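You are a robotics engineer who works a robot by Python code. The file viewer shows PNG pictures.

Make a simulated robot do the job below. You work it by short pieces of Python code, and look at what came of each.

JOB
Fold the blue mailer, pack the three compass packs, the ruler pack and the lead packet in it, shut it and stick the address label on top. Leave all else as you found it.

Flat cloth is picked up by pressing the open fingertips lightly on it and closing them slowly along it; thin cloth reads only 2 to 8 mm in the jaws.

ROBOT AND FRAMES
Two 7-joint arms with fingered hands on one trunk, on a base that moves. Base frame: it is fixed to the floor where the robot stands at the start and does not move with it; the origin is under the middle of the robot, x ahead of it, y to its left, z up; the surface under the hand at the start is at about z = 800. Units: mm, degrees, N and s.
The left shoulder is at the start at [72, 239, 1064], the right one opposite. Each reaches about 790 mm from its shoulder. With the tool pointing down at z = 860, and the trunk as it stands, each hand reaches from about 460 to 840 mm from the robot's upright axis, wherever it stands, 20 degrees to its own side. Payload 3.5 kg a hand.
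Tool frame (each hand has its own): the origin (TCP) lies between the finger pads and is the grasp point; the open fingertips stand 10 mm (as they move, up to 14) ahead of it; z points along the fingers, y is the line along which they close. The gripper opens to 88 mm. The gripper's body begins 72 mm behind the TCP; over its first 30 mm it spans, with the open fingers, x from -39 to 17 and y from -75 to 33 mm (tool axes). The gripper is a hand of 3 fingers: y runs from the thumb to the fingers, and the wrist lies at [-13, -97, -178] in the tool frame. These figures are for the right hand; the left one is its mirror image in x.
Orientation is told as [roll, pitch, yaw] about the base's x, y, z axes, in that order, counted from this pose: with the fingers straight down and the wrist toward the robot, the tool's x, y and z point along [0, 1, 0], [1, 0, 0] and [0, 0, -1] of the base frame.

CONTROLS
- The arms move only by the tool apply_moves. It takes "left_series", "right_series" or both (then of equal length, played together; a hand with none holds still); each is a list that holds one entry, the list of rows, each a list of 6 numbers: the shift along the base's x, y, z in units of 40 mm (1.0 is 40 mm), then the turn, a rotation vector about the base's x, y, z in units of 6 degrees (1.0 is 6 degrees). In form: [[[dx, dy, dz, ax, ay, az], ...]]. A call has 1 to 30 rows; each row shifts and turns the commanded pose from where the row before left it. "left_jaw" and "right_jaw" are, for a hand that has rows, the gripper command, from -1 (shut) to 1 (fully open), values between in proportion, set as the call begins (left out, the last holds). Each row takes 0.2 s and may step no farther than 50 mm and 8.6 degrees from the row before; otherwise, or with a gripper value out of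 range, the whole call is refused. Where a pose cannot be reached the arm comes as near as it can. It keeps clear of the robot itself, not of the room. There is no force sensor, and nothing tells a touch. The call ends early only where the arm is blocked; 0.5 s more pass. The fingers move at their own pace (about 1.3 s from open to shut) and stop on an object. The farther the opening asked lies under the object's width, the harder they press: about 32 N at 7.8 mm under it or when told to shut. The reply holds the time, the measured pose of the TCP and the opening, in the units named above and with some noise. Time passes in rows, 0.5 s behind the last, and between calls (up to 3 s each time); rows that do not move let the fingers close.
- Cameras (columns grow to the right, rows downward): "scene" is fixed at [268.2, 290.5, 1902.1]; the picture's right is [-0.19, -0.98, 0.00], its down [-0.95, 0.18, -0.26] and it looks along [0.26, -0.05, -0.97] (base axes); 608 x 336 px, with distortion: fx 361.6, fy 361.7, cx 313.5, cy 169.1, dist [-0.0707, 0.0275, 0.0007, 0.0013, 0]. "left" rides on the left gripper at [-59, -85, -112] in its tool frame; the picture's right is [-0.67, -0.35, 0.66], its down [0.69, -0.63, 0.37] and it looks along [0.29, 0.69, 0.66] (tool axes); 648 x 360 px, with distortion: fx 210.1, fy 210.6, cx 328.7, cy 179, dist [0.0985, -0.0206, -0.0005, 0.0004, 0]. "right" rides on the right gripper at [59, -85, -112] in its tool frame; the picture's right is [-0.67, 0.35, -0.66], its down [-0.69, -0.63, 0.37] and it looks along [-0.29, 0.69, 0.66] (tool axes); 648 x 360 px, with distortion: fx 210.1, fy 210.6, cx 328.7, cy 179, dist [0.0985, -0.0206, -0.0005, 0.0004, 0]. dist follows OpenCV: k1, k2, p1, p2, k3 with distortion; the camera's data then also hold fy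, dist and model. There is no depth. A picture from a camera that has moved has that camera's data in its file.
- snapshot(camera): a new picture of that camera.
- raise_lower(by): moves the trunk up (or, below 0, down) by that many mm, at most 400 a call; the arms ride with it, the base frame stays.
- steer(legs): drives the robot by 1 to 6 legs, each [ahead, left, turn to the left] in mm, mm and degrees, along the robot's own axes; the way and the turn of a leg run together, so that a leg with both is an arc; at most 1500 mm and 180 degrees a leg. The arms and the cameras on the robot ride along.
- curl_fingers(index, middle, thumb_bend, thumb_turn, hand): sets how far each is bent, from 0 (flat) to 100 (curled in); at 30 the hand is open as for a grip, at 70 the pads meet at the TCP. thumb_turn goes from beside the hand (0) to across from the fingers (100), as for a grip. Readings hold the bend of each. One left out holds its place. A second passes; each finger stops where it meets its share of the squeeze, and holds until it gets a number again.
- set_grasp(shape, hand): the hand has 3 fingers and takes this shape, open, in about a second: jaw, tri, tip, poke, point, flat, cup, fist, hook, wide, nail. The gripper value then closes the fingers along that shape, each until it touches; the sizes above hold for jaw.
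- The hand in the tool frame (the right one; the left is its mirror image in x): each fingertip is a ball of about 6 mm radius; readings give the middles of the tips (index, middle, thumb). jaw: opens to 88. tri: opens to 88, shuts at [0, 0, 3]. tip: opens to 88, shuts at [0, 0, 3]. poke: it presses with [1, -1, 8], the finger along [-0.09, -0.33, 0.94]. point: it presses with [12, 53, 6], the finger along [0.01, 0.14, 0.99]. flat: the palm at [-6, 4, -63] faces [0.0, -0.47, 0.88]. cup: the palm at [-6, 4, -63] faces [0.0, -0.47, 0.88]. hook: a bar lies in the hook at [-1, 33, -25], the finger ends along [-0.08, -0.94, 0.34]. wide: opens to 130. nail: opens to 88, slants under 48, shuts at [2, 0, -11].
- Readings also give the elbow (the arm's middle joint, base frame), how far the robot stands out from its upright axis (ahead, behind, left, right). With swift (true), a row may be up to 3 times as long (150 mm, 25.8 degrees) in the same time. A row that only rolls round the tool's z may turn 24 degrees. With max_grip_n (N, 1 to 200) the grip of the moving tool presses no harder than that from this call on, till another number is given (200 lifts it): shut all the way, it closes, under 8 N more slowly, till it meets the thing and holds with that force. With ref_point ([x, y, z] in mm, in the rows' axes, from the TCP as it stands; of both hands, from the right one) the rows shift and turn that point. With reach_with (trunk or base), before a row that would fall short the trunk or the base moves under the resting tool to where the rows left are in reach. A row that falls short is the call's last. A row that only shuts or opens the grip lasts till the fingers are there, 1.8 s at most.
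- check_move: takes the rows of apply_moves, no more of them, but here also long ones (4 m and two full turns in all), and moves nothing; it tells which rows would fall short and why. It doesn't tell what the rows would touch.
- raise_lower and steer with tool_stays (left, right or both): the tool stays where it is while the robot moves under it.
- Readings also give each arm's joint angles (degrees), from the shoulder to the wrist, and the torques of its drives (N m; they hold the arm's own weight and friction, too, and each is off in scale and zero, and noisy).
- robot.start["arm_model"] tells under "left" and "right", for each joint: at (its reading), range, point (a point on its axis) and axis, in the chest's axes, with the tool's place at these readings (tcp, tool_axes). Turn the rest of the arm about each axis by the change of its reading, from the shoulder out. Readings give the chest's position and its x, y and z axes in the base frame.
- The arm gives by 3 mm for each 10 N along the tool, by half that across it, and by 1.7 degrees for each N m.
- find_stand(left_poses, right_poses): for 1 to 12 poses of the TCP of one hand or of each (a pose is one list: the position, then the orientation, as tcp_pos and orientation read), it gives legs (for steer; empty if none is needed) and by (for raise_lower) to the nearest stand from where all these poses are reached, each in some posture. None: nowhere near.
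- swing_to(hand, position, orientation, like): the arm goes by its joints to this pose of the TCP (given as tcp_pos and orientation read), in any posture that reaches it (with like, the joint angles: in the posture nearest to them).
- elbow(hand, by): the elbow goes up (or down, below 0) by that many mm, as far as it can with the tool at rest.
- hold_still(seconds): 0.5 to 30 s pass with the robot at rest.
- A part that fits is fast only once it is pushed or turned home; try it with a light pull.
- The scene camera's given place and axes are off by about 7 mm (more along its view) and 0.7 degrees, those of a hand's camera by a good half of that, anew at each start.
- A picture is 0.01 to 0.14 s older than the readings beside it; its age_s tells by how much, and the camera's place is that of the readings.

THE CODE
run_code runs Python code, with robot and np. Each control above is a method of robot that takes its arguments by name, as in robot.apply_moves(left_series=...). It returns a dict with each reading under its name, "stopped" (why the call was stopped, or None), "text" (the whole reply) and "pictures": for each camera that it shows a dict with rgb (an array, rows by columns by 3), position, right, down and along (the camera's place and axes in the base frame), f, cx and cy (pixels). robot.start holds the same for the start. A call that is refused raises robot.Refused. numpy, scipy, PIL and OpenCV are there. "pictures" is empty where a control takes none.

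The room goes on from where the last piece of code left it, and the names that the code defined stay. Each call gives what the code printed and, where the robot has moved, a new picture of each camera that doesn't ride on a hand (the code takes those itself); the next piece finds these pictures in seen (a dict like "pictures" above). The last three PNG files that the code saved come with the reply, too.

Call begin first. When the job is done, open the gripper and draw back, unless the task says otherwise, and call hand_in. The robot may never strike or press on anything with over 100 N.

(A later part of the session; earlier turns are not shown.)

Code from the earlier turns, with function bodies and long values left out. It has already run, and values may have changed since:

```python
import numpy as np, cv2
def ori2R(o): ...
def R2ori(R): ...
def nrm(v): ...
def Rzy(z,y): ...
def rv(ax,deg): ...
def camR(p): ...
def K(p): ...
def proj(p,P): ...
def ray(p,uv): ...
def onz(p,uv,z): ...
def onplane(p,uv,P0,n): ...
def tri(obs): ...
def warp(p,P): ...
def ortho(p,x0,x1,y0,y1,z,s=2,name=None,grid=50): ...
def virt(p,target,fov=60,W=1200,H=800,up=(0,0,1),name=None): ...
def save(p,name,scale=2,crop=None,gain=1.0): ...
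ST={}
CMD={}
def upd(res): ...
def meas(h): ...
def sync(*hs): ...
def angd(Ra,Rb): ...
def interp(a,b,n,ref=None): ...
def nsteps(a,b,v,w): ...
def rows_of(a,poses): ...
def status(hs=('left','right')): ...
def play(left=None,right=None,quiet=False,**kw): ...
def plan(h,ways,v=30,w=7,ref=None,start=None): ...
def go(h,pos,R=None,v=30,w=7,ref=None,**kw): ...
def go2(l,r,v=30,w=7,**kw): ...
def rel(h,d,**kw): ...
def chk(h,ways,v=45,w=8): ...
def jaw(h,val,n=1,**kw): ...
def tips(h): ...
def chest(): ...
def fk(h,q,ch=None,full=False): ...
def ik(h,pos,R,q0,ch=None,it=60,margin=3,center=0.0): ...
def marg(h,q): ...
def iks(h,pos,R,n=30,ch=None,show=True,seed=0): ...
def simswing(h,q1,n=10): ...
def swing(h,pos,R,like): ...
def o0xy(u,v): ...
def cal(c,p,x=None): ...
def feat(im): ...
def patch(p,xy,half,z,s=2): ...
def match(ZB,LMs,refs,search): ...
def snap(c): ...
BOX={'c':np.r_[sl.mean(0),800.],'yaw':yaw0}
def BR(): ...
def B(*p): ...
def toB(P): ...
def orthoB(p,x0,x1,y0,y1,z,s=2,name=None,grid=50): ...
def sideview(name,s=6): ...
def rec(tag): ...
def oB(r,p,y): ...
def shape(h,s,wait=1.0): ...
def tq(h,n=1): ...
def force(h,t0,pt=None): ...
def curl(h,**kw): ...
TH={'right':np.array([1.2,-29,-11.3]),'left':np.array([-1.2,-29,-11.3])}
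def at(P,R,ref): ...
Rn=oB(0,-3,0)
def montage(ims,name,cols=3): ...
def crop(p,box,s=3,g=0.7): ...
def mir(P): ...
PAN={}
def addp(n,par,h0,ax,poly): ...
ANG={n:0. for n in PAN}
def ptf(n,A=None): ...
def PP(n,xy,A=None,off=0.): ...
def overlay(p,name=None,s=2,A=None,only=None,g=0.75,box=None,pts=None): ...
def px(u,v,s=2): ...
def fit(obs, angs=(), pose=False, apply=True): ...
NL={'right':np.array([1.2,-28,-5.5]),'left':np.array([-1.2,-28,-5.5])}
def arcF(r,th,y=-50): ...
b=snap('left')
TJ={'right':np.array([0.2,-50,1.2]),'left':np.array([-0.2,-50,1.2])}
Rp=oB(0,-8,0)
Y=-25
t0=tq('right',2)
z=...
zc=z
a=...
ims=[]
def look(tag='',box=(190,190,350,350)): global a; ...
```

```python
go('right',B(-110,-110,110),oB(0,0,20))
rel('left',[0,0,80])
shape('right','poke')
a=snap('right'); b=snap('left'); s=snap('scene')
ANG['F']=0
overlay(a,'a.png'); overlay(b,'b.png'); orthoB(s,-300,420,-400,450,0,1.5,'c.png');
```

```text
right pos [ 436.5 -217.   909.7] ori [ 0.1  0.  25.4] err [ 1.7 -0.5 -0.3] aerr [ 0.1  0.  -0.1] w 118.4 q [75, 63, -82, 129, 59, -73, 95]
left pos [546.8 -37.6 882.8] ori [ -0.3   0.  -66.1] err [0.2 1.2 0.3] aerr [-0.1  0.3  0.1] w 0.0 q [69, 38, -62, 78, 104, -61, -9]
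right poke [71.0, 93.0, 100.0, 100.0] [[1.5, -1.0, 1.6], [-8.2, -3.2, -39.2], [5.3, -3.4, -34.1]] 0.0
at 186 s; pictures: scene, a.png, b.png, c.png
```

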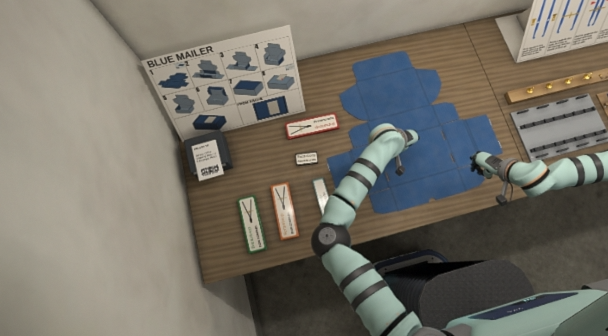

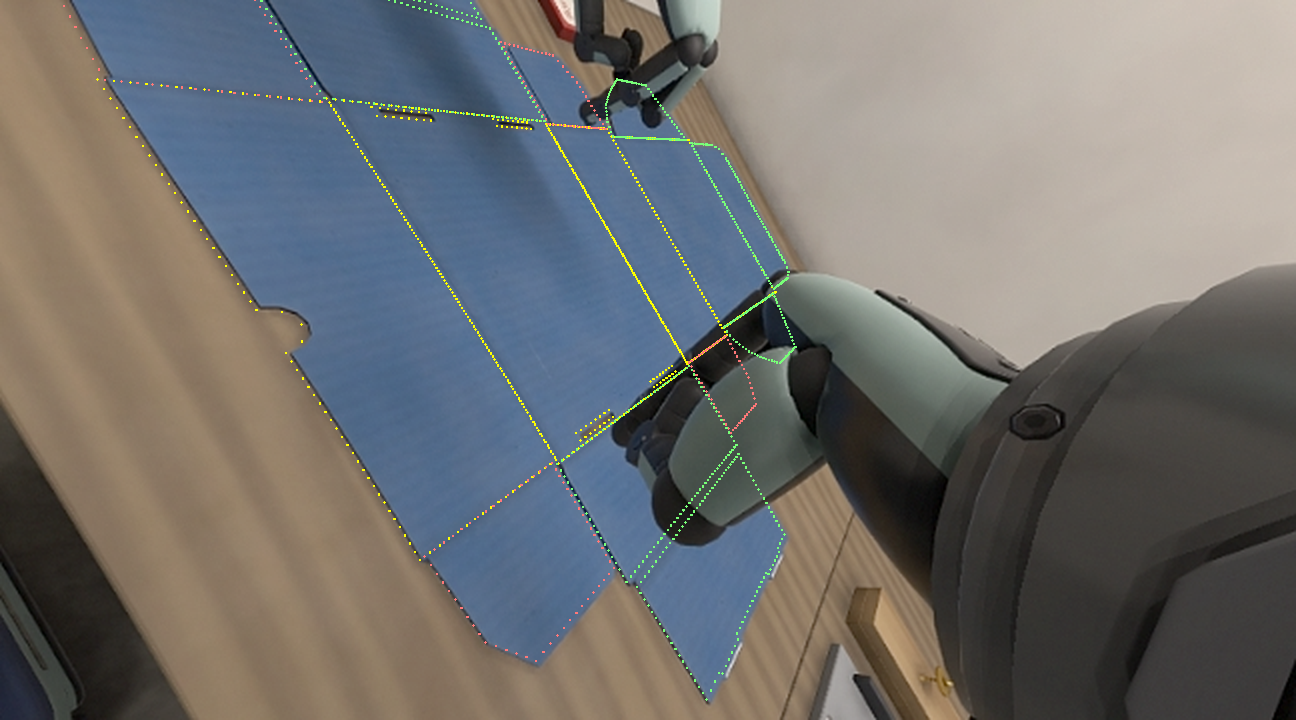

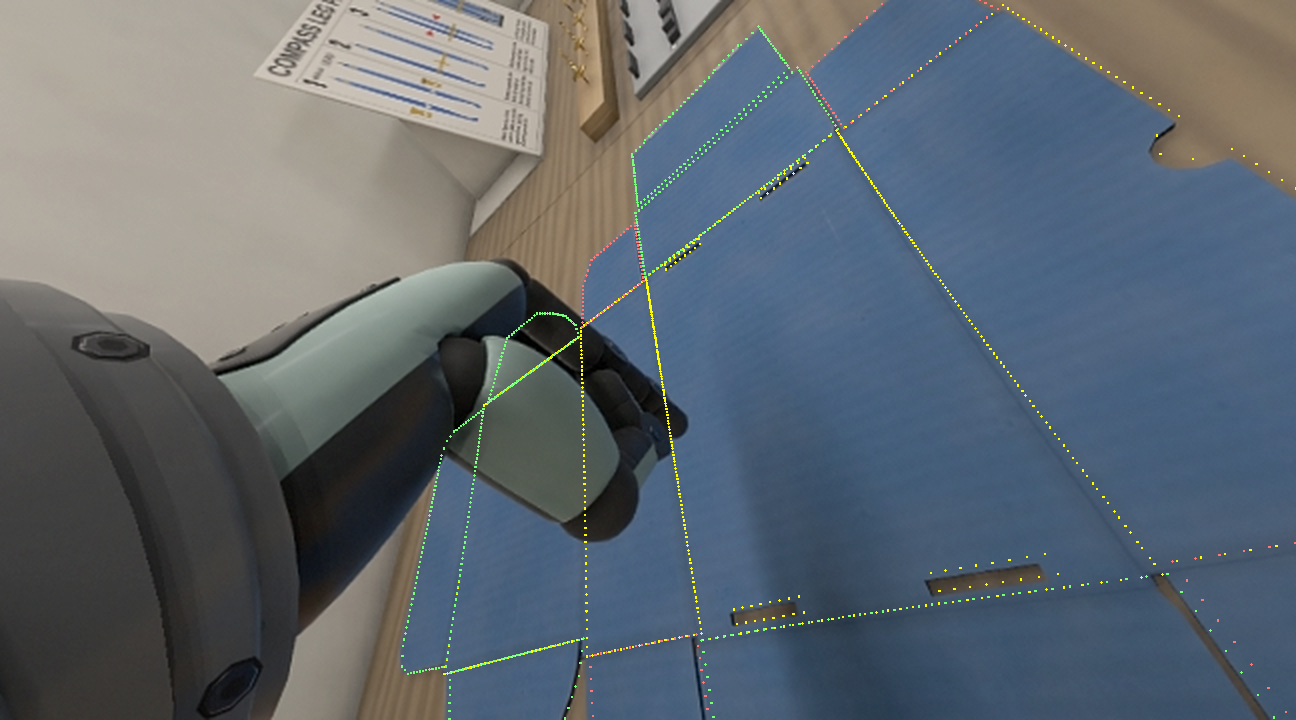

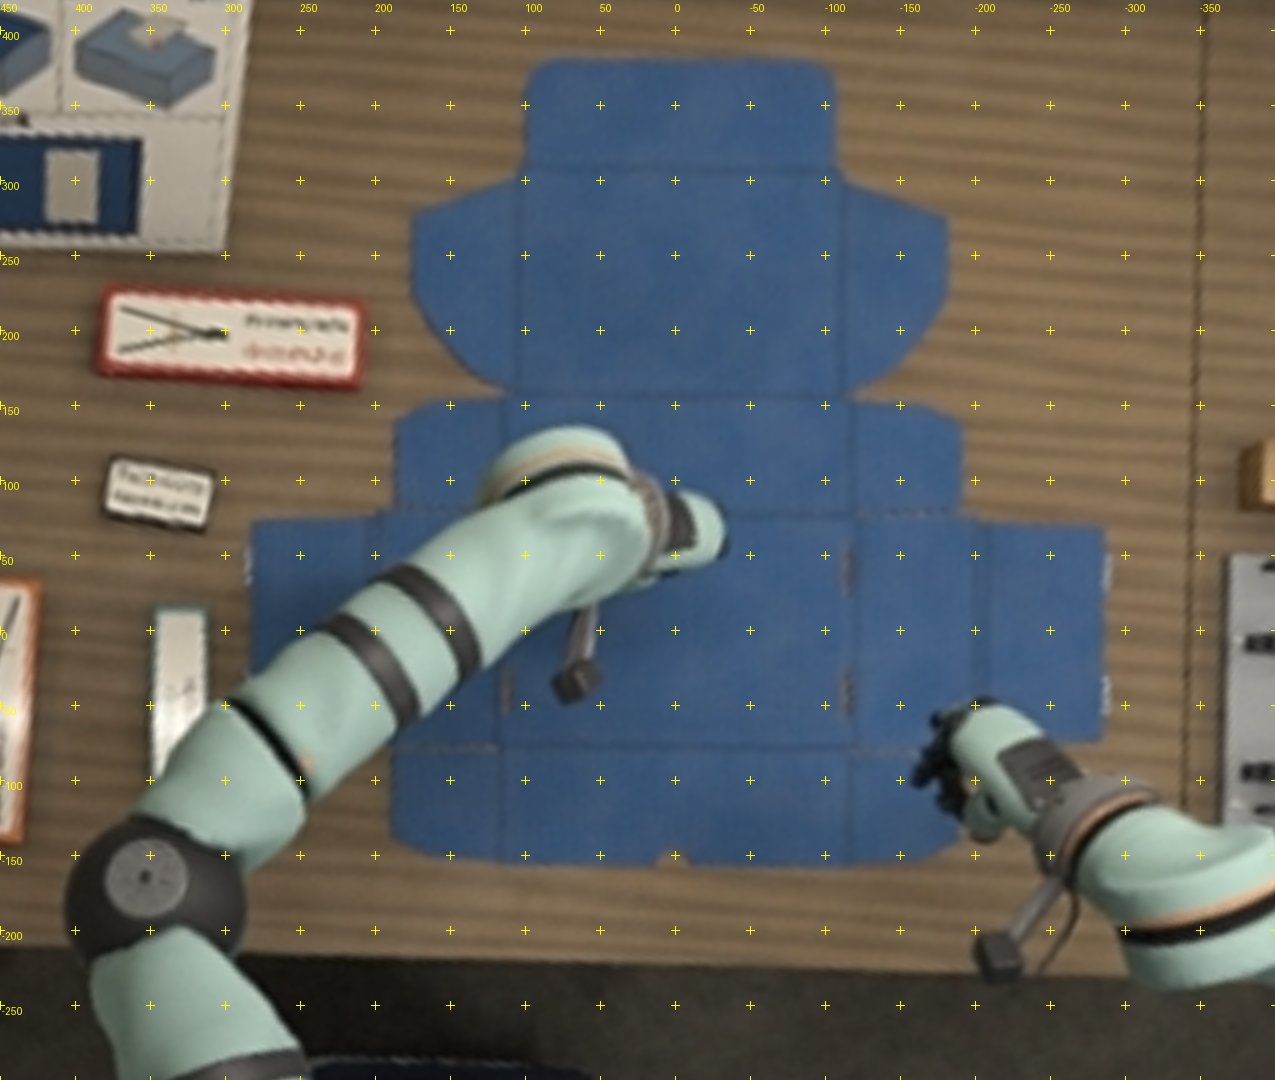

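```python
def blue(p):
    im=p['rgb'].astype(np.float32); r,g,bl=im[...,0],im[...,1],im[...,2]
    f=(bl-r)/(im.sum(-1)+20); 
    return f
def render(p,A=None,ss=3,only=None):
    H,W=p['rgb'].shape[:2]; M=np.zeros((H*ss,W*ss),np.uint8)
    for n in PAN:
        if only and n not in only: continue
        R,t=ptf(n,A); Q=PAN[n]['poly']@R.T+t
        Q=np.concatenate([a+(b-a)*np.linspace(0,1,8,endpoint=False)[:,None] for a,b in zip(Q,np.roll(Q,-1,0))])
        uv=proj(p,B(Q)); uv=uv[np.isfinite(uv).all(1)]
        if len(uv)>2: cv2.fillPoly(M,[np.round(((uv+.5)*ss-.5)*16).astype(np.int32)],255,cv2.LINE_8,4)
    return cv2.resize(M,(W,H),interpolation=cv2.INTER_AREA).astype(np.float32)/255
def target(p):
    im=p['rgb'].astype(np.float32); r,g,bl=im[...,0],im[...,1],im[...,2]; S=im.sum(-1)+20
    f=(bl-r)/S; T=np.clip((f+0.12)/(0.19+0.12),0,1)
    isb=(f>0.12)&((bl-g)/S>0.06); isw=(f<-0.09)&(r>g)
    grn=((g-(r+bl)/2)/S>0.02)&((bl-g)/S<0.04)&(f>-0.05)
    other=~(isb|isw); other=cv2.morphologyEx(other.astype(np.uint8),cv2.MORPH_OPEN,np.ones((4,4),np.uint8))
    Wt=1-cv2.dilate(other,np.ones((5,5),np.uint8))
    return T,Wt.astype(np.float32)
def autofit(ps,angs=(),pose=True,rng=(8,3,1,0.4),verbose=True):
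    TW=[target(p) for p in ps]
    keys=list(angs)+(['x','y','yaw'] if pose else [])
    def mod(k,d):
        if k=='x': BOX['c']=BOX['c']+[d,0,0]
        elif k=='y': BOX['c']=BOX['c']+[0,d,0]
        elif k=='yaw': BOX['yaw']+=d*0.3
        else: ANG[k]+=d
    def cost(): return sum(float((Wt*(render(p)-T)**2).sum()) for p,(T,Wt) in zip(ps,TW))
    c0=BOX['c'].copy(); y0=BOX['yaw']; best=cost(); first=best
    for st in rng:
        for it in range(12):
            imp=False
            for k in keys:
                for sg in(1,-1):
                    ok=False
                    while True:
                        mod(k,sg*st); c=cost()
                        if c<best: best=c; imp=ok=True
                        else: mod(k,-sg*st); break
                    if ok: break
            if not imp: break
    if verbose: print('box',BOX['c'],'%.2f'%BOX['yaw'],'d',BOX['c']-c0,'%.2f'%(BOX['yaw']-y0),{k:round(ANG[k],1) for k in angs},'cost %.0f->%.0f'%(first,best))
autofit([s,a,b],rng=(1,0.4))
upd(robot.steer(legs=[[-70,0,0]])); sync(); print(ST['robot x, y, heading'])
go2((B(10,75,40),oB(0,0,-45)),(B(10,-75,40),oB(0,0,45)))
go2((B(10,75,5.5),None),(B(10,-75,5.5),None),v=8)
old=dict(BOX); BOX['c']=B(-105,-10,0); BOX['yaw']=4.2
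go2((B(10,75,5.5),oB(0,0,-45)),(B(10,-75,5.5),oB(0,0,45)),v=8)
go2((B(10,85,90),None),(B(10,-85,90),None),v=20)
s=snap('scene'); autofit([s]); overlay(s,'a.png',s=4,box=(280,40,560,280));
```

```text
box [535.7 -97.4 800. ] 5.00 d [ 2. -1.  0.] -0.54 {} cost 4610->2979
[-78.3, -131.1, 3.9]
left pos [541.1 -22.3 838.8] ori [ -0.2   0.1 -40.1] err [ 2.  -0.5 -1.2] aerr [-0.1  0.2 -0.1] w 0.0 q [69, 32, -65, 63, 86, -51, 12]
right pos [ 551.8 -170.6  839.7] ori [-0.1  0.1 49.9] err [-0.4  0.6 -0.3] aerr [-0.1 -0.  -0.1] w 0.0 q [77, 37, -82, 64, 98, -40, 6]
left pos [540.9 -21.4 811.4] ori [ -0.2  -0.2 -40.1] err [1.8 0.4 5.9] aerr [-0.3 -0.  -0.1] w 0.0 q [67, 29, -65, 58, 85, -47, 7]
right pos [ 552.2 -169.9  810.6] ori [-0.2 -0.2 49.8] err [-0.   1.3  5.1] aerr [ 0.  -0.3 -0.2] w 0.0 q [74, 33, -81, 58, 99, -38, 0]
left pos [438.1 -41.9 809.8] ori [ -0.1  -0.2 -40.7] err [ 1.6 -1.   4.3] aerr [-0.2 -0.1  0.1] w 0.0 q [60, 40, -68, 91, 64, -53, 38]
right pos [ 447.2 -187.9  811.1] ori [ 0.1 -0.7 49.3] err [-0.2  2.6  5.6] aerr [ 0.6 -0.4  0.1] w 0.0 q [71, 49, -86, 94, 65, -36, 41]
left pos [437.5 -32.5 888.4] ori [  0.    0.  -40.8] err [ 1.8 -1.5 -1.6] aerr [-0. -0. -0.] w 0.0 q [66, 47, -66, 100, 74, -61, 42]
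right pos [ 447.3 -198.2  891.1] ori [ 0.   0.  49.3] err [-0.9  2.3  1.1] aerr [-0.  -0.   0.1] w 0.0 q [79, 57, -86, 103, 76, -43, 41]
box [515.8 -97.5 800. ] 6.72 d [83.8 19.   0. ] 2.52 {} cost 6170->307
at 196 s; pictures: scene, a.png
```

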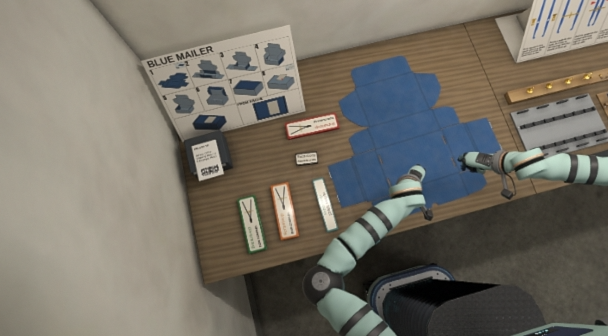

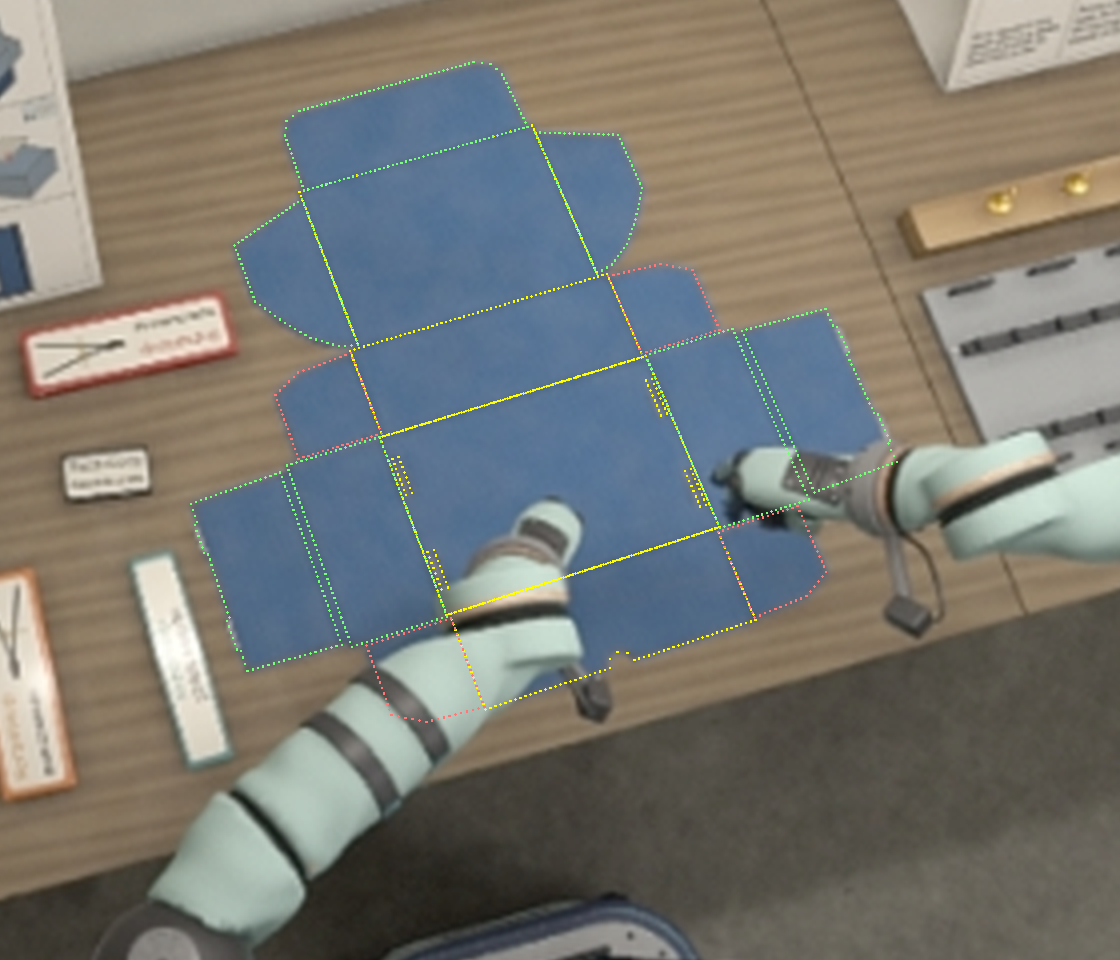

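```python
shape('left','point',0); shape('right','point',1.5); print(ST['left_fingertips'])
PT={'right':np.array([12,53.4,-1.]),'left':np.array([-12,53.4,-1.])}
def both(l,r,Rl,Rr,ref,**kw): return go2(at(l,Rl,ref['left']),at(r,Rr,ref['right']),**kw)
Rl,Rr=oB(0,-18,-25),oB(0,-18,25)
both(B(20,80,40),B(20,-80,40),Rl,Rr,PT)
tl,tr=tq('left'),tq('right')
both(B(20,80,3),B(20,-80,3),Rl,Rr,PT,v=8); print(force('left',tl),force('right',tr),toB(tips('left')[0]),toB(tips('right')[0]))
BOX['c']=np.array([432,-114,800.]); BOX['yaw']=4.2
Rl,Rr=oB(0,-18,-25),oB(0,-18,25)
both(B(17,80,3),B(17,-80,3),Rl,Rr,PT,v=8)
both(B(17,90,90),B(17,-90,90),Rl,Rr,PT,v=15)
s=snap('scene'); autofit([s]); overlay(s,'a.png',s=4,box=(280,40,560,280));
```

```text
left point [27.0, 98.0, 17.0, 44.0] [[-11.5, 52.5, 1.2], [8.4, -5.9, -45.7], [-18.0, 34.0, -18.5]] 0.0
right point [29.0, 100.0, 99.0, 87.0] [[11.9, 53.5, -1.8], [-7.8, -6.4, -48.0], [15.0, 26.7, -22.3]] 80.6
[[-10.4, 49.2, 1.3], [7.7, -5.6, -47.8], [-15.3, 26.2, -21.9]]
left pos [483.9  10.4 822.9] ori [  0.1 -17.7 -18.2] err [ 1.8 -1.2  0.4] aerr [0.2 0.3 0.1] w 0.0 q [45, 40, -55, 95, 28, -51, 65]
right pos [ 507.  -210.7  822.6] ori [  0.2 -18.   31.5] err [-1.4  0.6  0.1] aerr [ 0.2  0.1 -0.2] w 80.6 q [53, 49, -67, 94, 28, -38, 67]
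left pos [481.9  10.9 789.6] ori [  0.  -18.6 -18.2] err [-0.2 -0.7  4.1] aerr [-0.2 -0.6  0.1] w 0.0 q [43, 38, -56, 90, 21, -45, 66]
right pos [ 505.  -210.7  787.6] ori [  0.1 -18.3  31.6] err [-3.4  0.6  2.1] aerr [ 0.2 -0.2 -0.1] w 0.0 q [50, 45, -66, 88, 22, -33, 66]
[-2.6  2.2  9.4] [0.3 0.3 4.5] [20.  80.3  6.3] [ 18.5 -78.5   6. ]
left pos [402.5  -4.1 789.4] ori [ -0.3 -18.8 -20.6] err [ 2.3 -0.3  3.9] aerr [-0.5 -0.6  0.1] w 0.0 q [33, 41, -55, 107, 15, -53, 70]
right pos [ 415.  -227.   789.3] ori [  0.2 -19.   29.2] err [-1.6  0.6  3.8] aerr [ 0.7 -0.8  0.1] w 80.8 q [35, 51, -60, 109, 13, -46, 76]
left pos [401.9   6.3 872.7] ori [ -0.1 -17.9 -20.7] err [2.5 0.2 0.2] aerr [-0.1  0.1  0.1] w 0.0 q [39, 48, -52, 119, 31, -66, 71]
right pos [ 415.6 -237.4  874.1] ori [  0.  -18.1  29.3] err [-1.7  0.2  1.6] aerr [ 0.  -0.1  0.1] w 80.8 q [42, 60, -58, 121, 29, -56, 76]
box [ 503. -100.  800.] 6.12 d [71. 14.  0.] 1.92 {} cost 5560->315
at 209 s; pictures: scene, a.png
```

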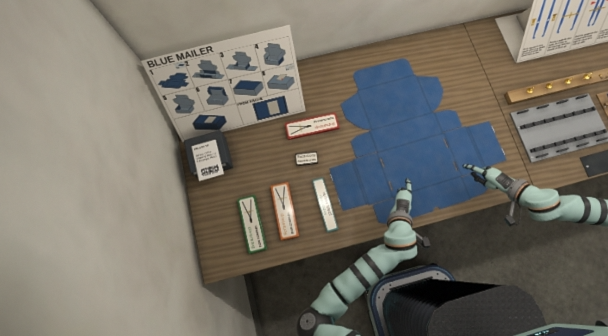

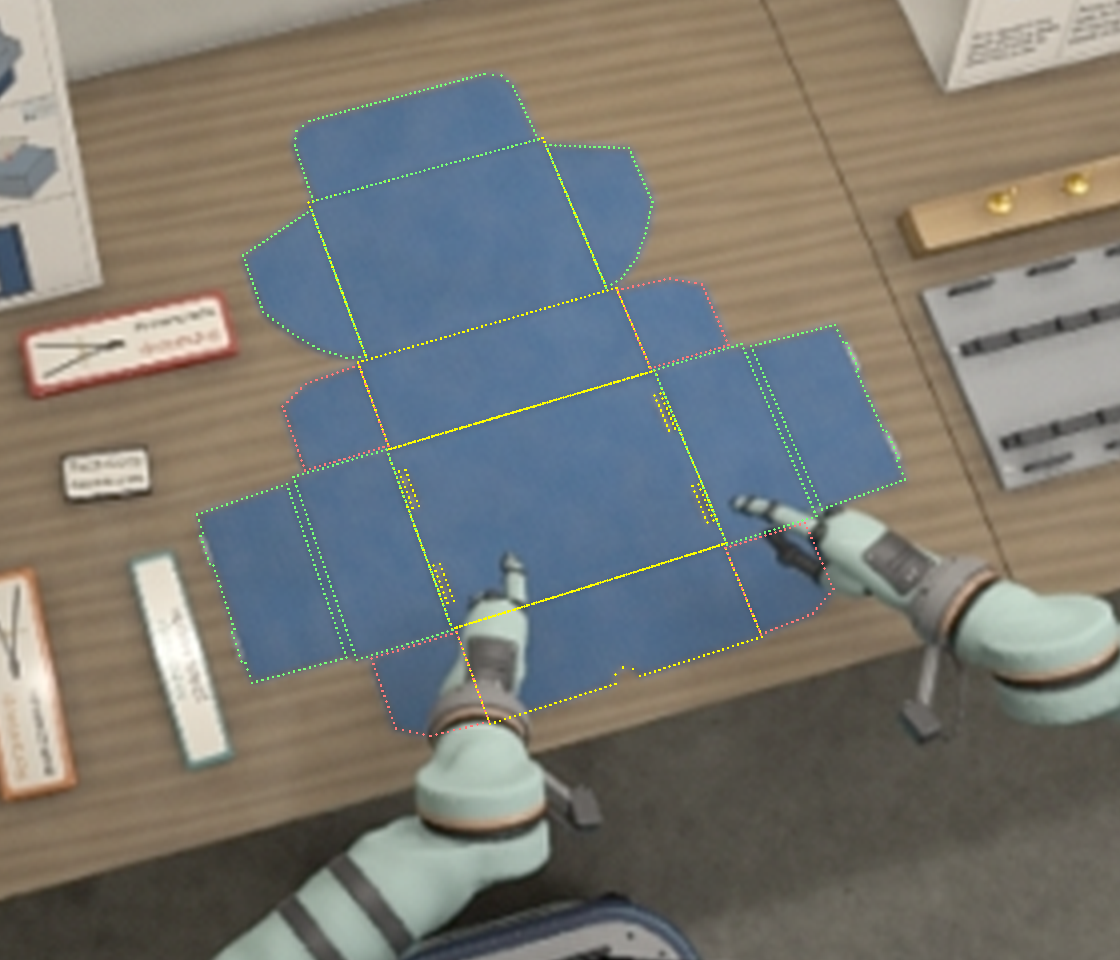

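```python
Rl,Rr=oB(0,15,-10),oB(0,15,10)
both(B(90,235,40),B(90,-235,40),Rl,Rr,PT)
tl,tr=tq('left'),tq('right')
both(B(90,235,5),B(90,-235,5),Rl,Rr,PT,v=8); print(force('left',tl),force('right',tr),toB(tips('left')[0]),toB(tips('right')[0]))
both(B(60,235,5),B(60,-235,5),Rl,Rr,PT,v=5); print(force('left',tl),force('right',tr),toB(tips('left')[0]),toB(tips('right')[0]))
s=snap('scene'); autofit([s]); a=snap('right'); b=snap('left'); overlay(a,'a.png'); overlay(b,'b.png');
```

```text
left pos [518.8 158.4 851.8] ori [ 0.1 15.3 -4.2] err [ 2.3 -0.3 -1.1] aerr [ 0.1  0.3 -0.3] w 0.0 q [63, 45, -54, 67, 84, -78, 47]
right pos [ 570.1 -349.3  853.5] ori [-0.1 14.9 16.2] err [-1.   0.7  0.6] aerr [-0.1 -0.1  0.1] w 80.8 q [70, 48, -68, 61, 94, -67, 35]
left pos [519.7 158.5 818.9] ori [ 0.1 15.  -4.2] err [ 3.2 -0.2  1. ] aerr [ 0.1 -0.  -0.3] w 0.0 q [61, 42, -54, 63, 80, -73, 43]
right pos [ 569.5 -350.   819. ] ori [ 0.  14.8 16. ] err [-1.6 -0.   1.1] aerr [ 0.1 -0.2 -0.1] w 80.8 q [68, 44, -68, 55, 92, -63, 31]
[-0.  -0.1  3. ] [0.5 0.2 2. ] [ 92.9 235.2   4.6] [  88.3 -236.5    5.5]
left pos [487.3 154.7 819. ] ori [ 0.1 14.7 -3.9] err [ 0.6 -0.8  1.1] aerr [ 0.1 -0.3 -0. ] w 0.0 q [57, 47, -55, 75, 78, -74, 51]
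right pos [ 541.7 -352.5  818.6] ori [ 0.  14.7 16. ] err [0.5 0.7 0.7] aerr [ 0.1 -0.3 -0.1] w 80.8 q [66, 51, -71, 68, 89, -61, 39]
[ 3.6 -0.2  3.9] [1.9 0.5 1.6] [ 60.5 235.1   4.9] [  58.8 -236.     4.8]
box [ 485.4 -100.6  800. ] 5.52 d [-17.6  -0.6   0. ] -0.60 {} cost 1810->311
at 214 s; pictures: scene, a.png, b.png
```

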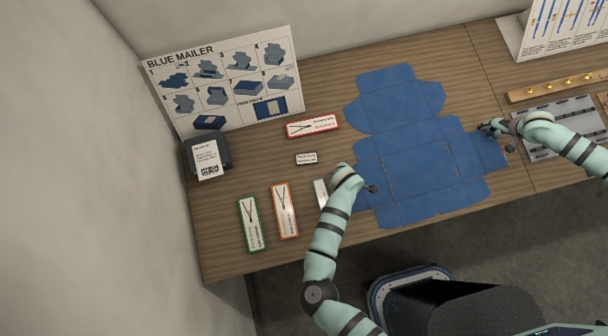

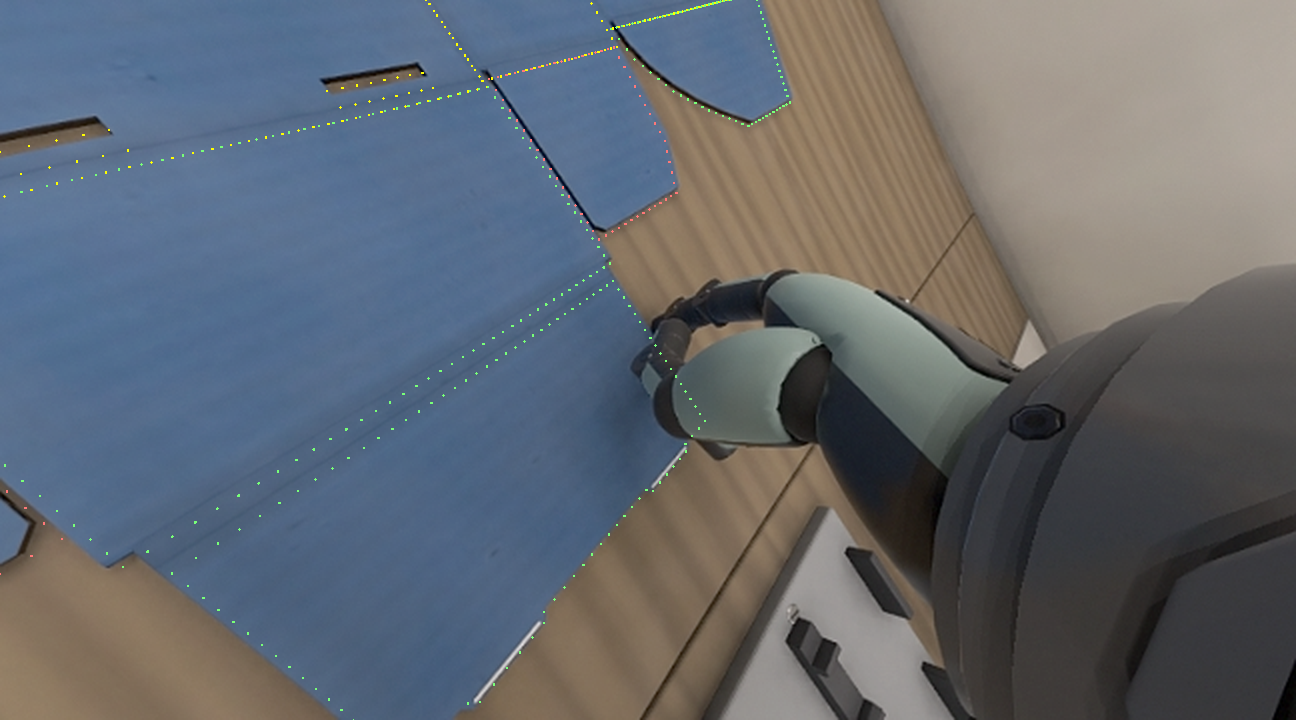

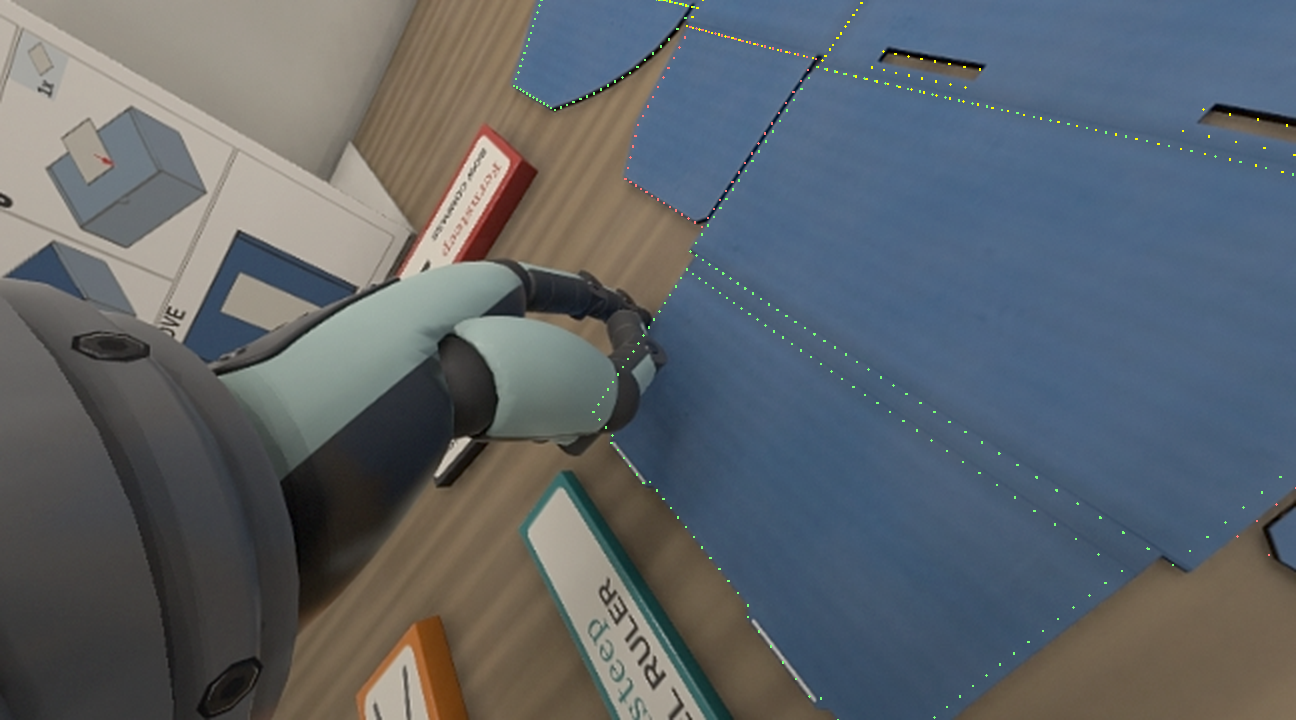

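```python
pl=toB(CMD['left'][0]+CMD['left'][1]@PT['left']); pr=toB(CMD['right'][0]+CMD['right'][1]@PT['right']); print(pl,pr)
BOX['c']=np.array([430,-109,800.]); BOX['yaw']=4.2
both(B(pl[0],235,5),B(pl[0],-235,5),CMD['left'][1],CMD['right'][1],PT,v=6)
both(B(pl[0]+8,235,100),B(pl[0]+8,-235,100),CMD['left'][1],CMD['right'][1],PT,v=20)
s=snap('scene'); autofit([s]); orthoB(s,-300,420,-400,450,0,1.5,'c.png');
```

```text
[ 75.1 234.5   5. ] [  80.  -235.5    5. ]
left pos [439.3 146.6 819.6] ori [ 0.2 15.  -4.2] err [2.5 0.2 1.7] aerr [ 0.2 -0.  -0.4] w 0.0 q [52, 54, -55, 90, 76, -77, 61]
right pos [ 474.6 -363.7  819.9] ori [ 0.  14.7 16. ] err [-1.1  0.1  2. ] aerr [ 0.1 -0.3 -0.1] w 0.0 q [61, 62, -72, 90, 82, -61, 52]
left pos [446.6 146.8 911.3] ori [ 0.2 15.2 -4.2] err [ 1.8 -0.1 -1.6] aerr [ 0.2  0.2 -0.4] w 80.6 q [61, 59, -53, 96, 89, -88, 66]
right pos [ 482.4 -363.3  914.7] ori [-0.2 14.8 16.1] err [-1.2 -0.1  1.8] aerr [-0.1 -0.2  0. ] w 0.0 q [70, 68, -69, 95, 94, -72, 54]
box [ 424.6 -107.   800. ] 3.78 d [-5.4  2.   0. ] -0.42 {} cost 493->284
at 218 s; pictures: scene, c.png
```

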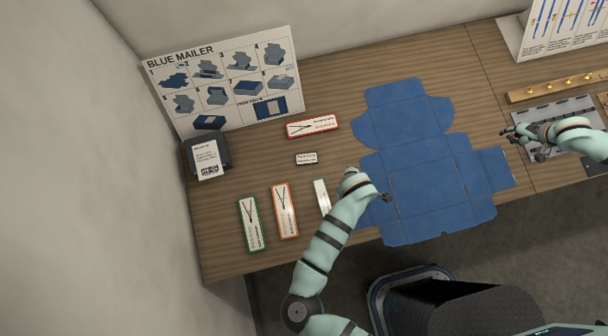

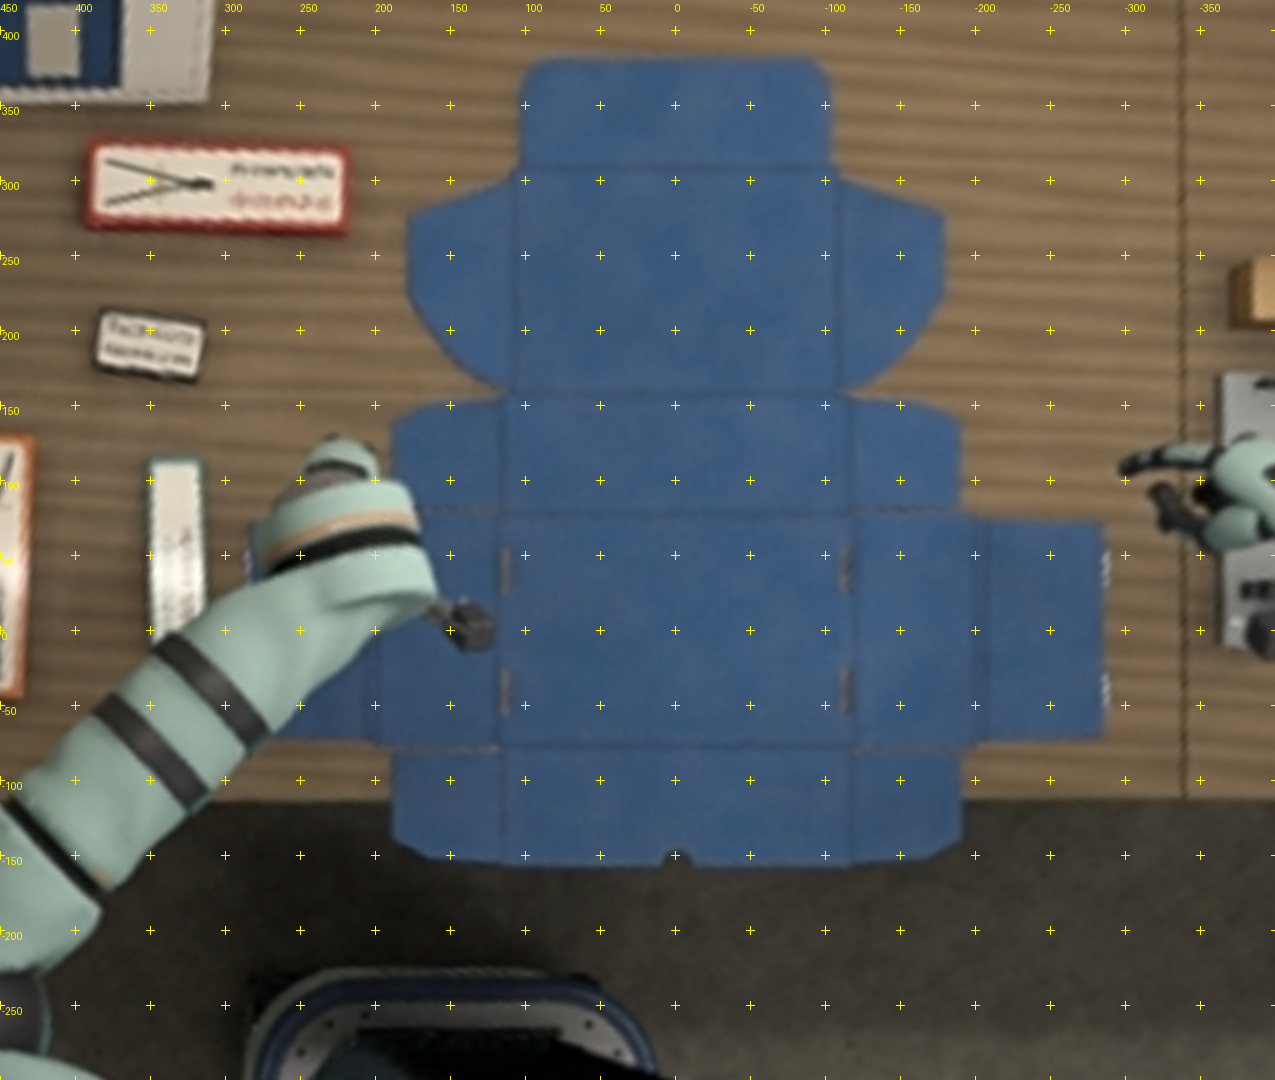

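```python
upd(robot.steer(legs=[[-50,0,0]])); sync(); print(ST['robot x, y, heading'])
shape('left','poke',0); shape('right','nail',1.5)
jaw('right',0.05,n=5,quiet=True); print(ST['right_bend'],ST['right_fingertips'])
curl('right',index=0,middle=0); upd(robot.hold_still(seconds=2)); print(ST['right_bend'],ST['right_fingertips'],ST['left_fingertips'])
go('left',B(5,55,50),oB(0,0,-60)); go('left',B(5,55,3),v=10)
Y=-50; Rn=oB(0,-15,0)
go('right',*at(B(-185,Y,60),Rn,TH['right']))
go('right',*at(B(-180,Y,-11),Rn,TH['right']),v=15)
a=snap('right'); overlay(a,'a.png');
```

```text
[-125.6, -133.1, 4.2]
left poke [71.0, 90.0, 100.0, 94.0] [[-1.8, 2.6, 3.4], [7.2, -2.7, -35.0], [-8.2, 2.5, -31.6]] 0.3
right nail [30.0, 93.0, 33.0, 98.0] [[0.0, 48.8, 2.5], [-6.8, -3.1, -40.3], [0.7, -50.0, 0.9]] 83.1
[56.0, 93.0, 38.0, 100.0] [[-0.1, 28.6, -9.3], [-7.0, -3.3, -38.7], [1.5, -28.9, -11.1]]
right [18.0, 57.0, 38.0, 100.0] [[7.6, 65.3, -12.1], [-8.2, 25.5, -5.9], [1.5, -28.9, -11.1]]
[0.0, 0.0, 38.0, 100.0] [[10.1, 80.8, -21.6], [-9.2, 89.2, -15.6], [0.2, -28.9, -11.3]] [[-2.3, 1.7, 2.8], [7.3, -2.5, -40.6], [-5.2, -2.4, -33.2]]
left pos [426.9 -51.  848.4] ori [ -0.1   0.1 -56.1] err [ 0.9  0.8 -1.6] aerr [0.  0.1 0.1] w 0.3 q [60, 33, -53, 79, 86, -64, 4]
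left pos [428.9 -52.9 811.7] ori [  0.   -0.4 -56. ] err [ 2.9 -1.1  8.7] aerr [-0.3 -0.2  0.2] w 0.3 q [57, 30, -53, 73, 84, -59, -2]
right pos [ 275.4 -169.3  856.4] ori [  0.2 -14.9   3.7] err [ 1.2 -1.1 -0.2] aerr [ 0.2  0.1 -0. ] w 96.0 q [52, 37, -78, 128, 41, -122, 135]
right pos [ 282.  -169.3  784.4] ori [  0.1 -14.9   3.8] err [ 2.8 -1.4 -1.2] aerr [0.1 0.1 0. ] w 96.0 q [51, 36, -87, 117, 28, -108, 136]
at 237 s; pictures: scene, a.png
```

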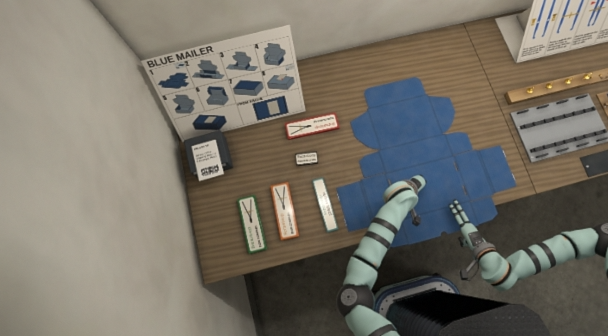

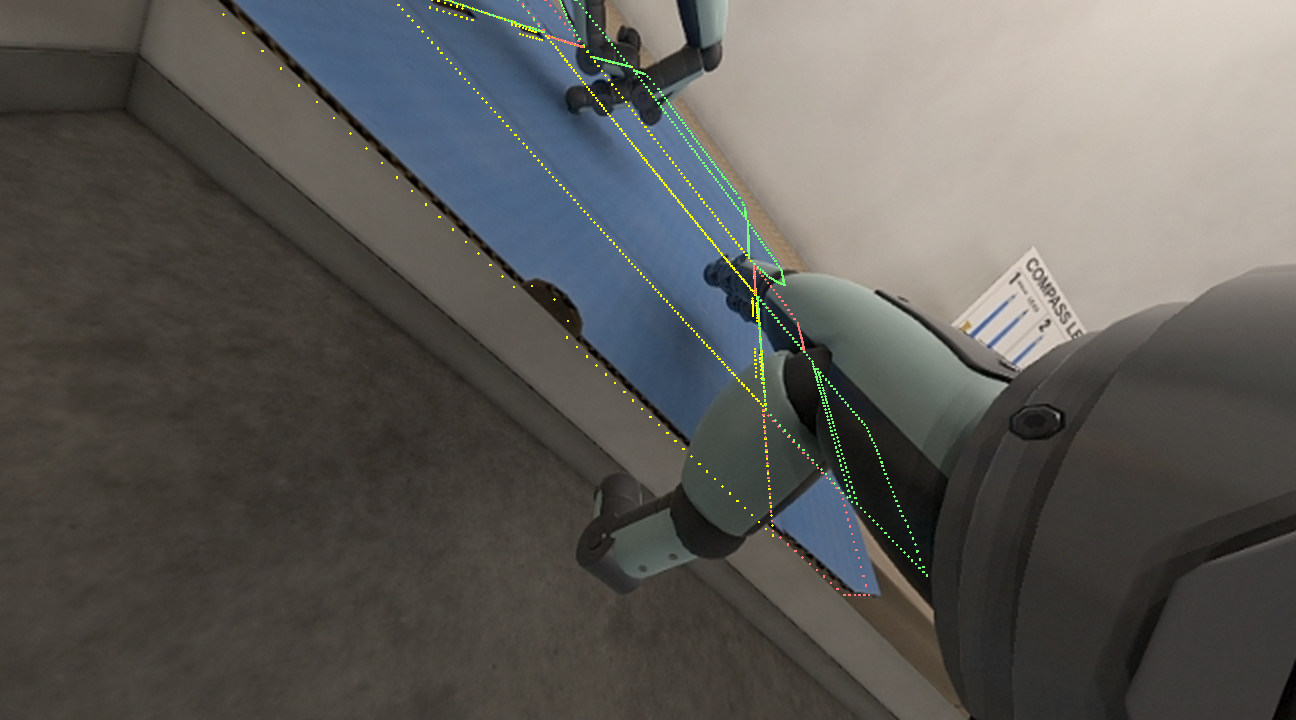

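```python
b=snap('left'); print(ST['left_bend'],ST['left_fingertips'],toB(tips('left')[0]))
fit([(a,'F',(-157,10.5),px(521,280)),(a,'F',(-157,-10.5),px(579,338)),(a,'base',(-41,113),px(456,7)),(a,'eFR',(-138.5,-188),px(878,595)),(a,'F',(-157,-116.5),px(775,527))],[],pose=True)
overlay(b,'b.png')
go('right',*at(B(-146,Y,-10),Rn,TH['right']),v=8,quiet=True)
t0=tq('right',2); ims=[]
for th in (-2,3,8,14,22,32,42):
    go('right',*at(arcF(68,th,Y),Rn,TH['right']),v=3,quiet=True); look(th,(180,130,420,330))
montage([i.resize((480,400)) for i in ims],'a.png')
```

```text
[76.0, 93.0, 100.0, 100.0] [[-4.2, -10.8, -3.0], [7.3, -2.5, -40.6], [-4.9, -3.6, -35.4]] [-3.5 62.4  9.5]
{} dpose [ 3.4 -1.6 -0.3] res [ 0.4  2.8 -2.9 -1.6 -0.7  4.1 -4.6 -1.9 -0.3  1.9]
-2 [-144.3  -51.8   -3.5] [0.0, 0.0, 38.0, 100.0] [ 0.1  0.2 -0.9]
3 [-144.5  -50.6    2.2] [0.0, 0.0, 38.0, 100.0] [ 0.5  0.1 -1.5]
8 [-143.5  -52.3    6.5] [0.0, 0.0, 38.0, 100.0] [ 1.9  0.9 -3.3]
14 [-141.7  -52.3   13.8] [0.0, 0.0, 38.0, 100.0] [ 2.4  1.1 -4.9]
22 [-139.9  -51.5   23.6] [0.0, 0.0, 38.0, 100.0] [ 1.9  0.6 -5. ]
32 [-135.2  -51.7   31.4] [0.0, 0.0, 38.0, 100.0] [ 1.2  0.2 -4.5]
42 [-127.4  -52.5   43.2] [0.0, 0.0, 38.0, 100.0] [ 1.4  0.9 -5. ]
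at 247 s; pictures: scene, b.png, a.png
```

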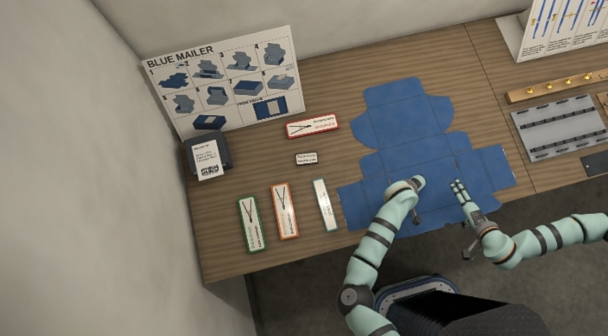

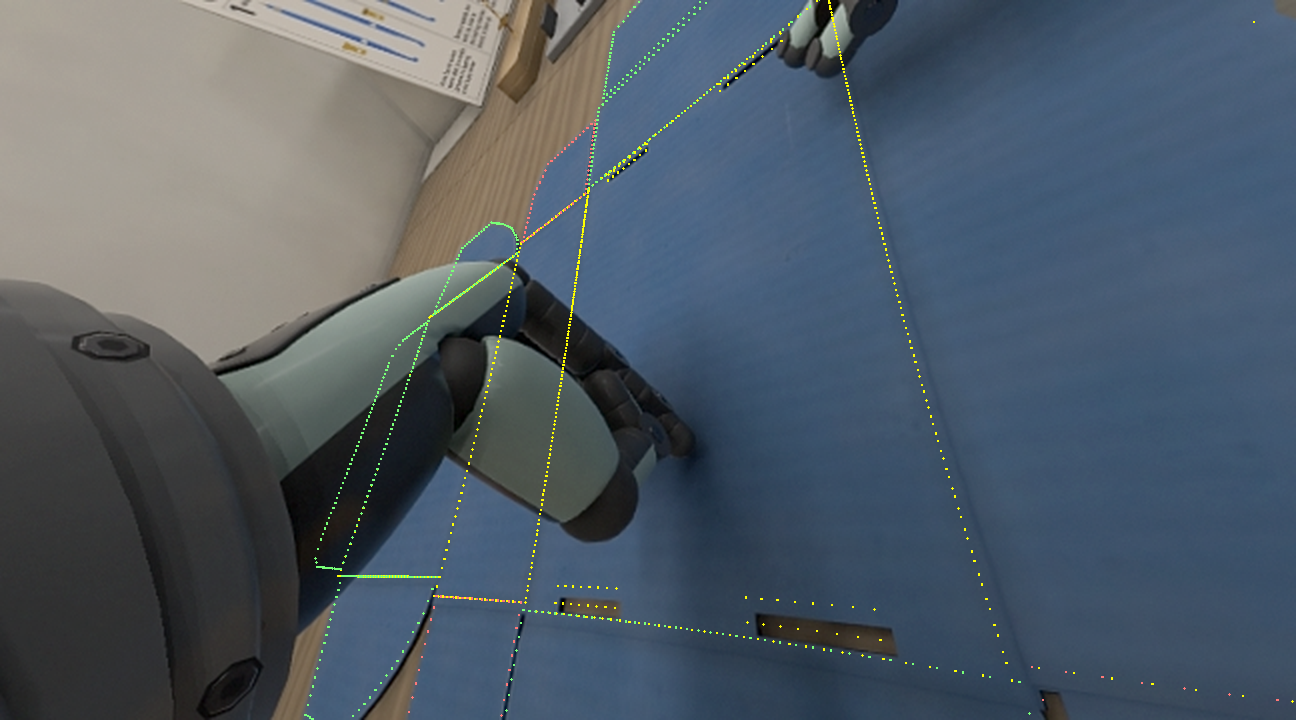

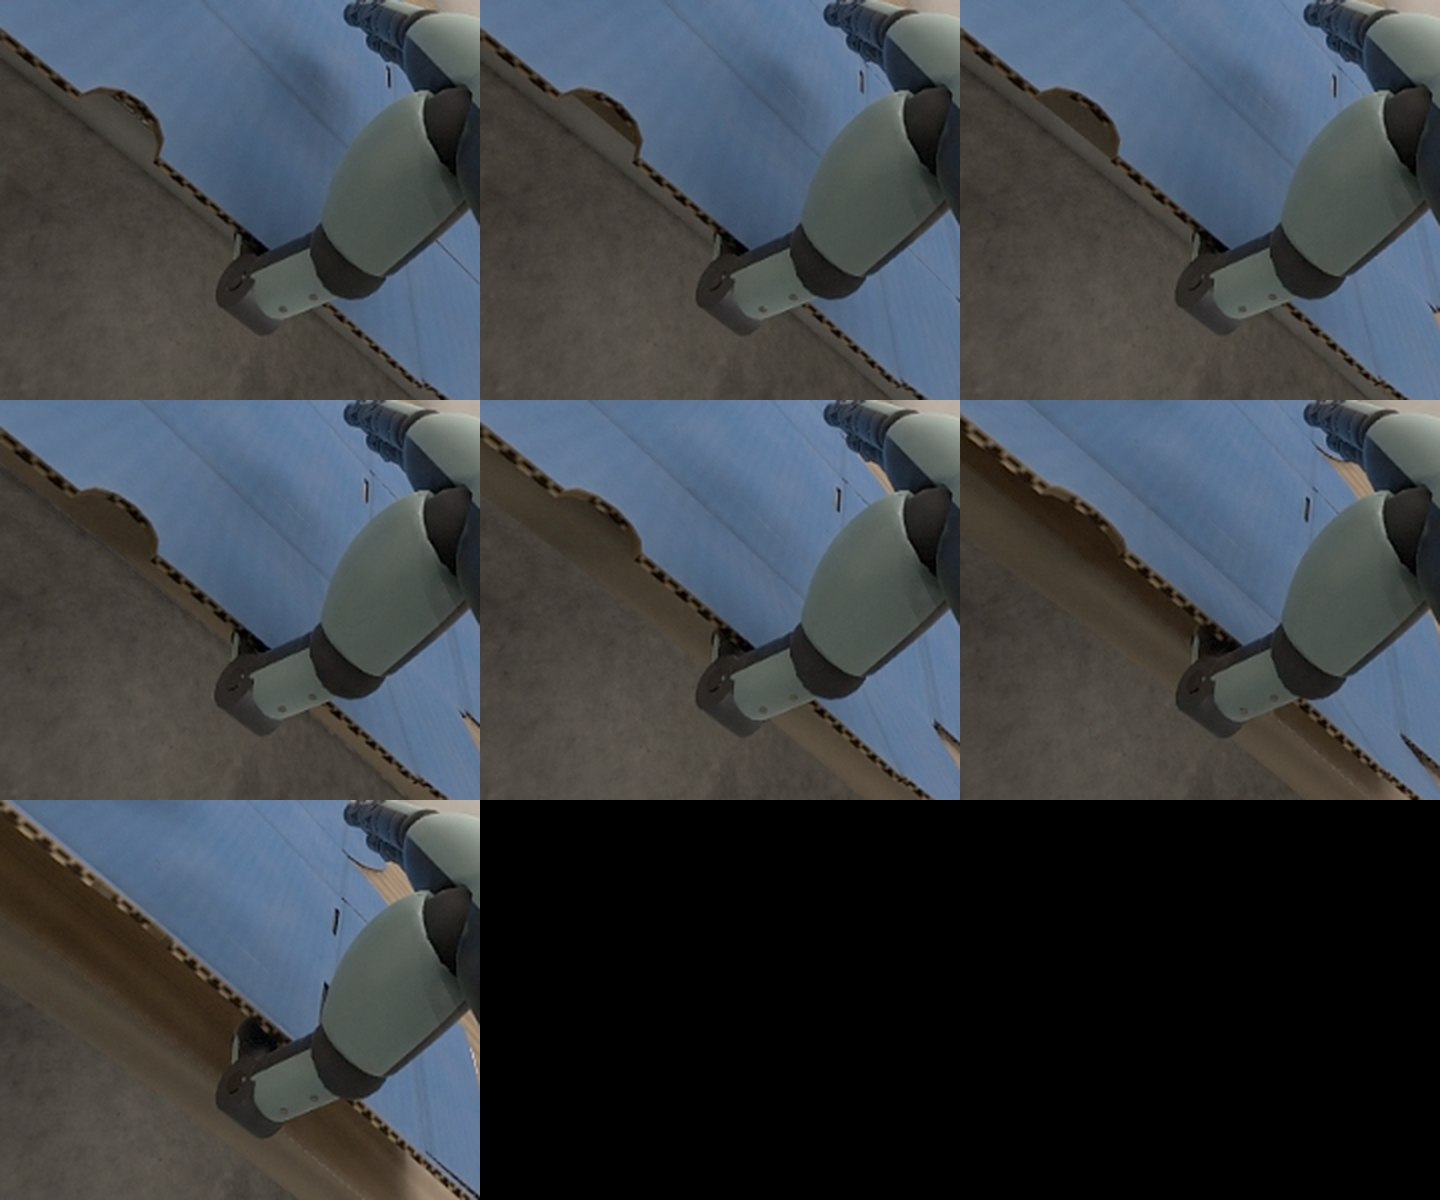

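```python
ANG['F']=46; overlay(a,'a.png')
go('right',*at(arcF(68,8,Y),Rn,TH['right']),v=4,quiet=True)
a=snap('right'); ANG['F']=28; overlay(a,'b.png'); print(force('right',t0))
```

```text
[ 2.2  0.7 -0.6]
at 249 s; pictures: scene, a.png, b.png
```

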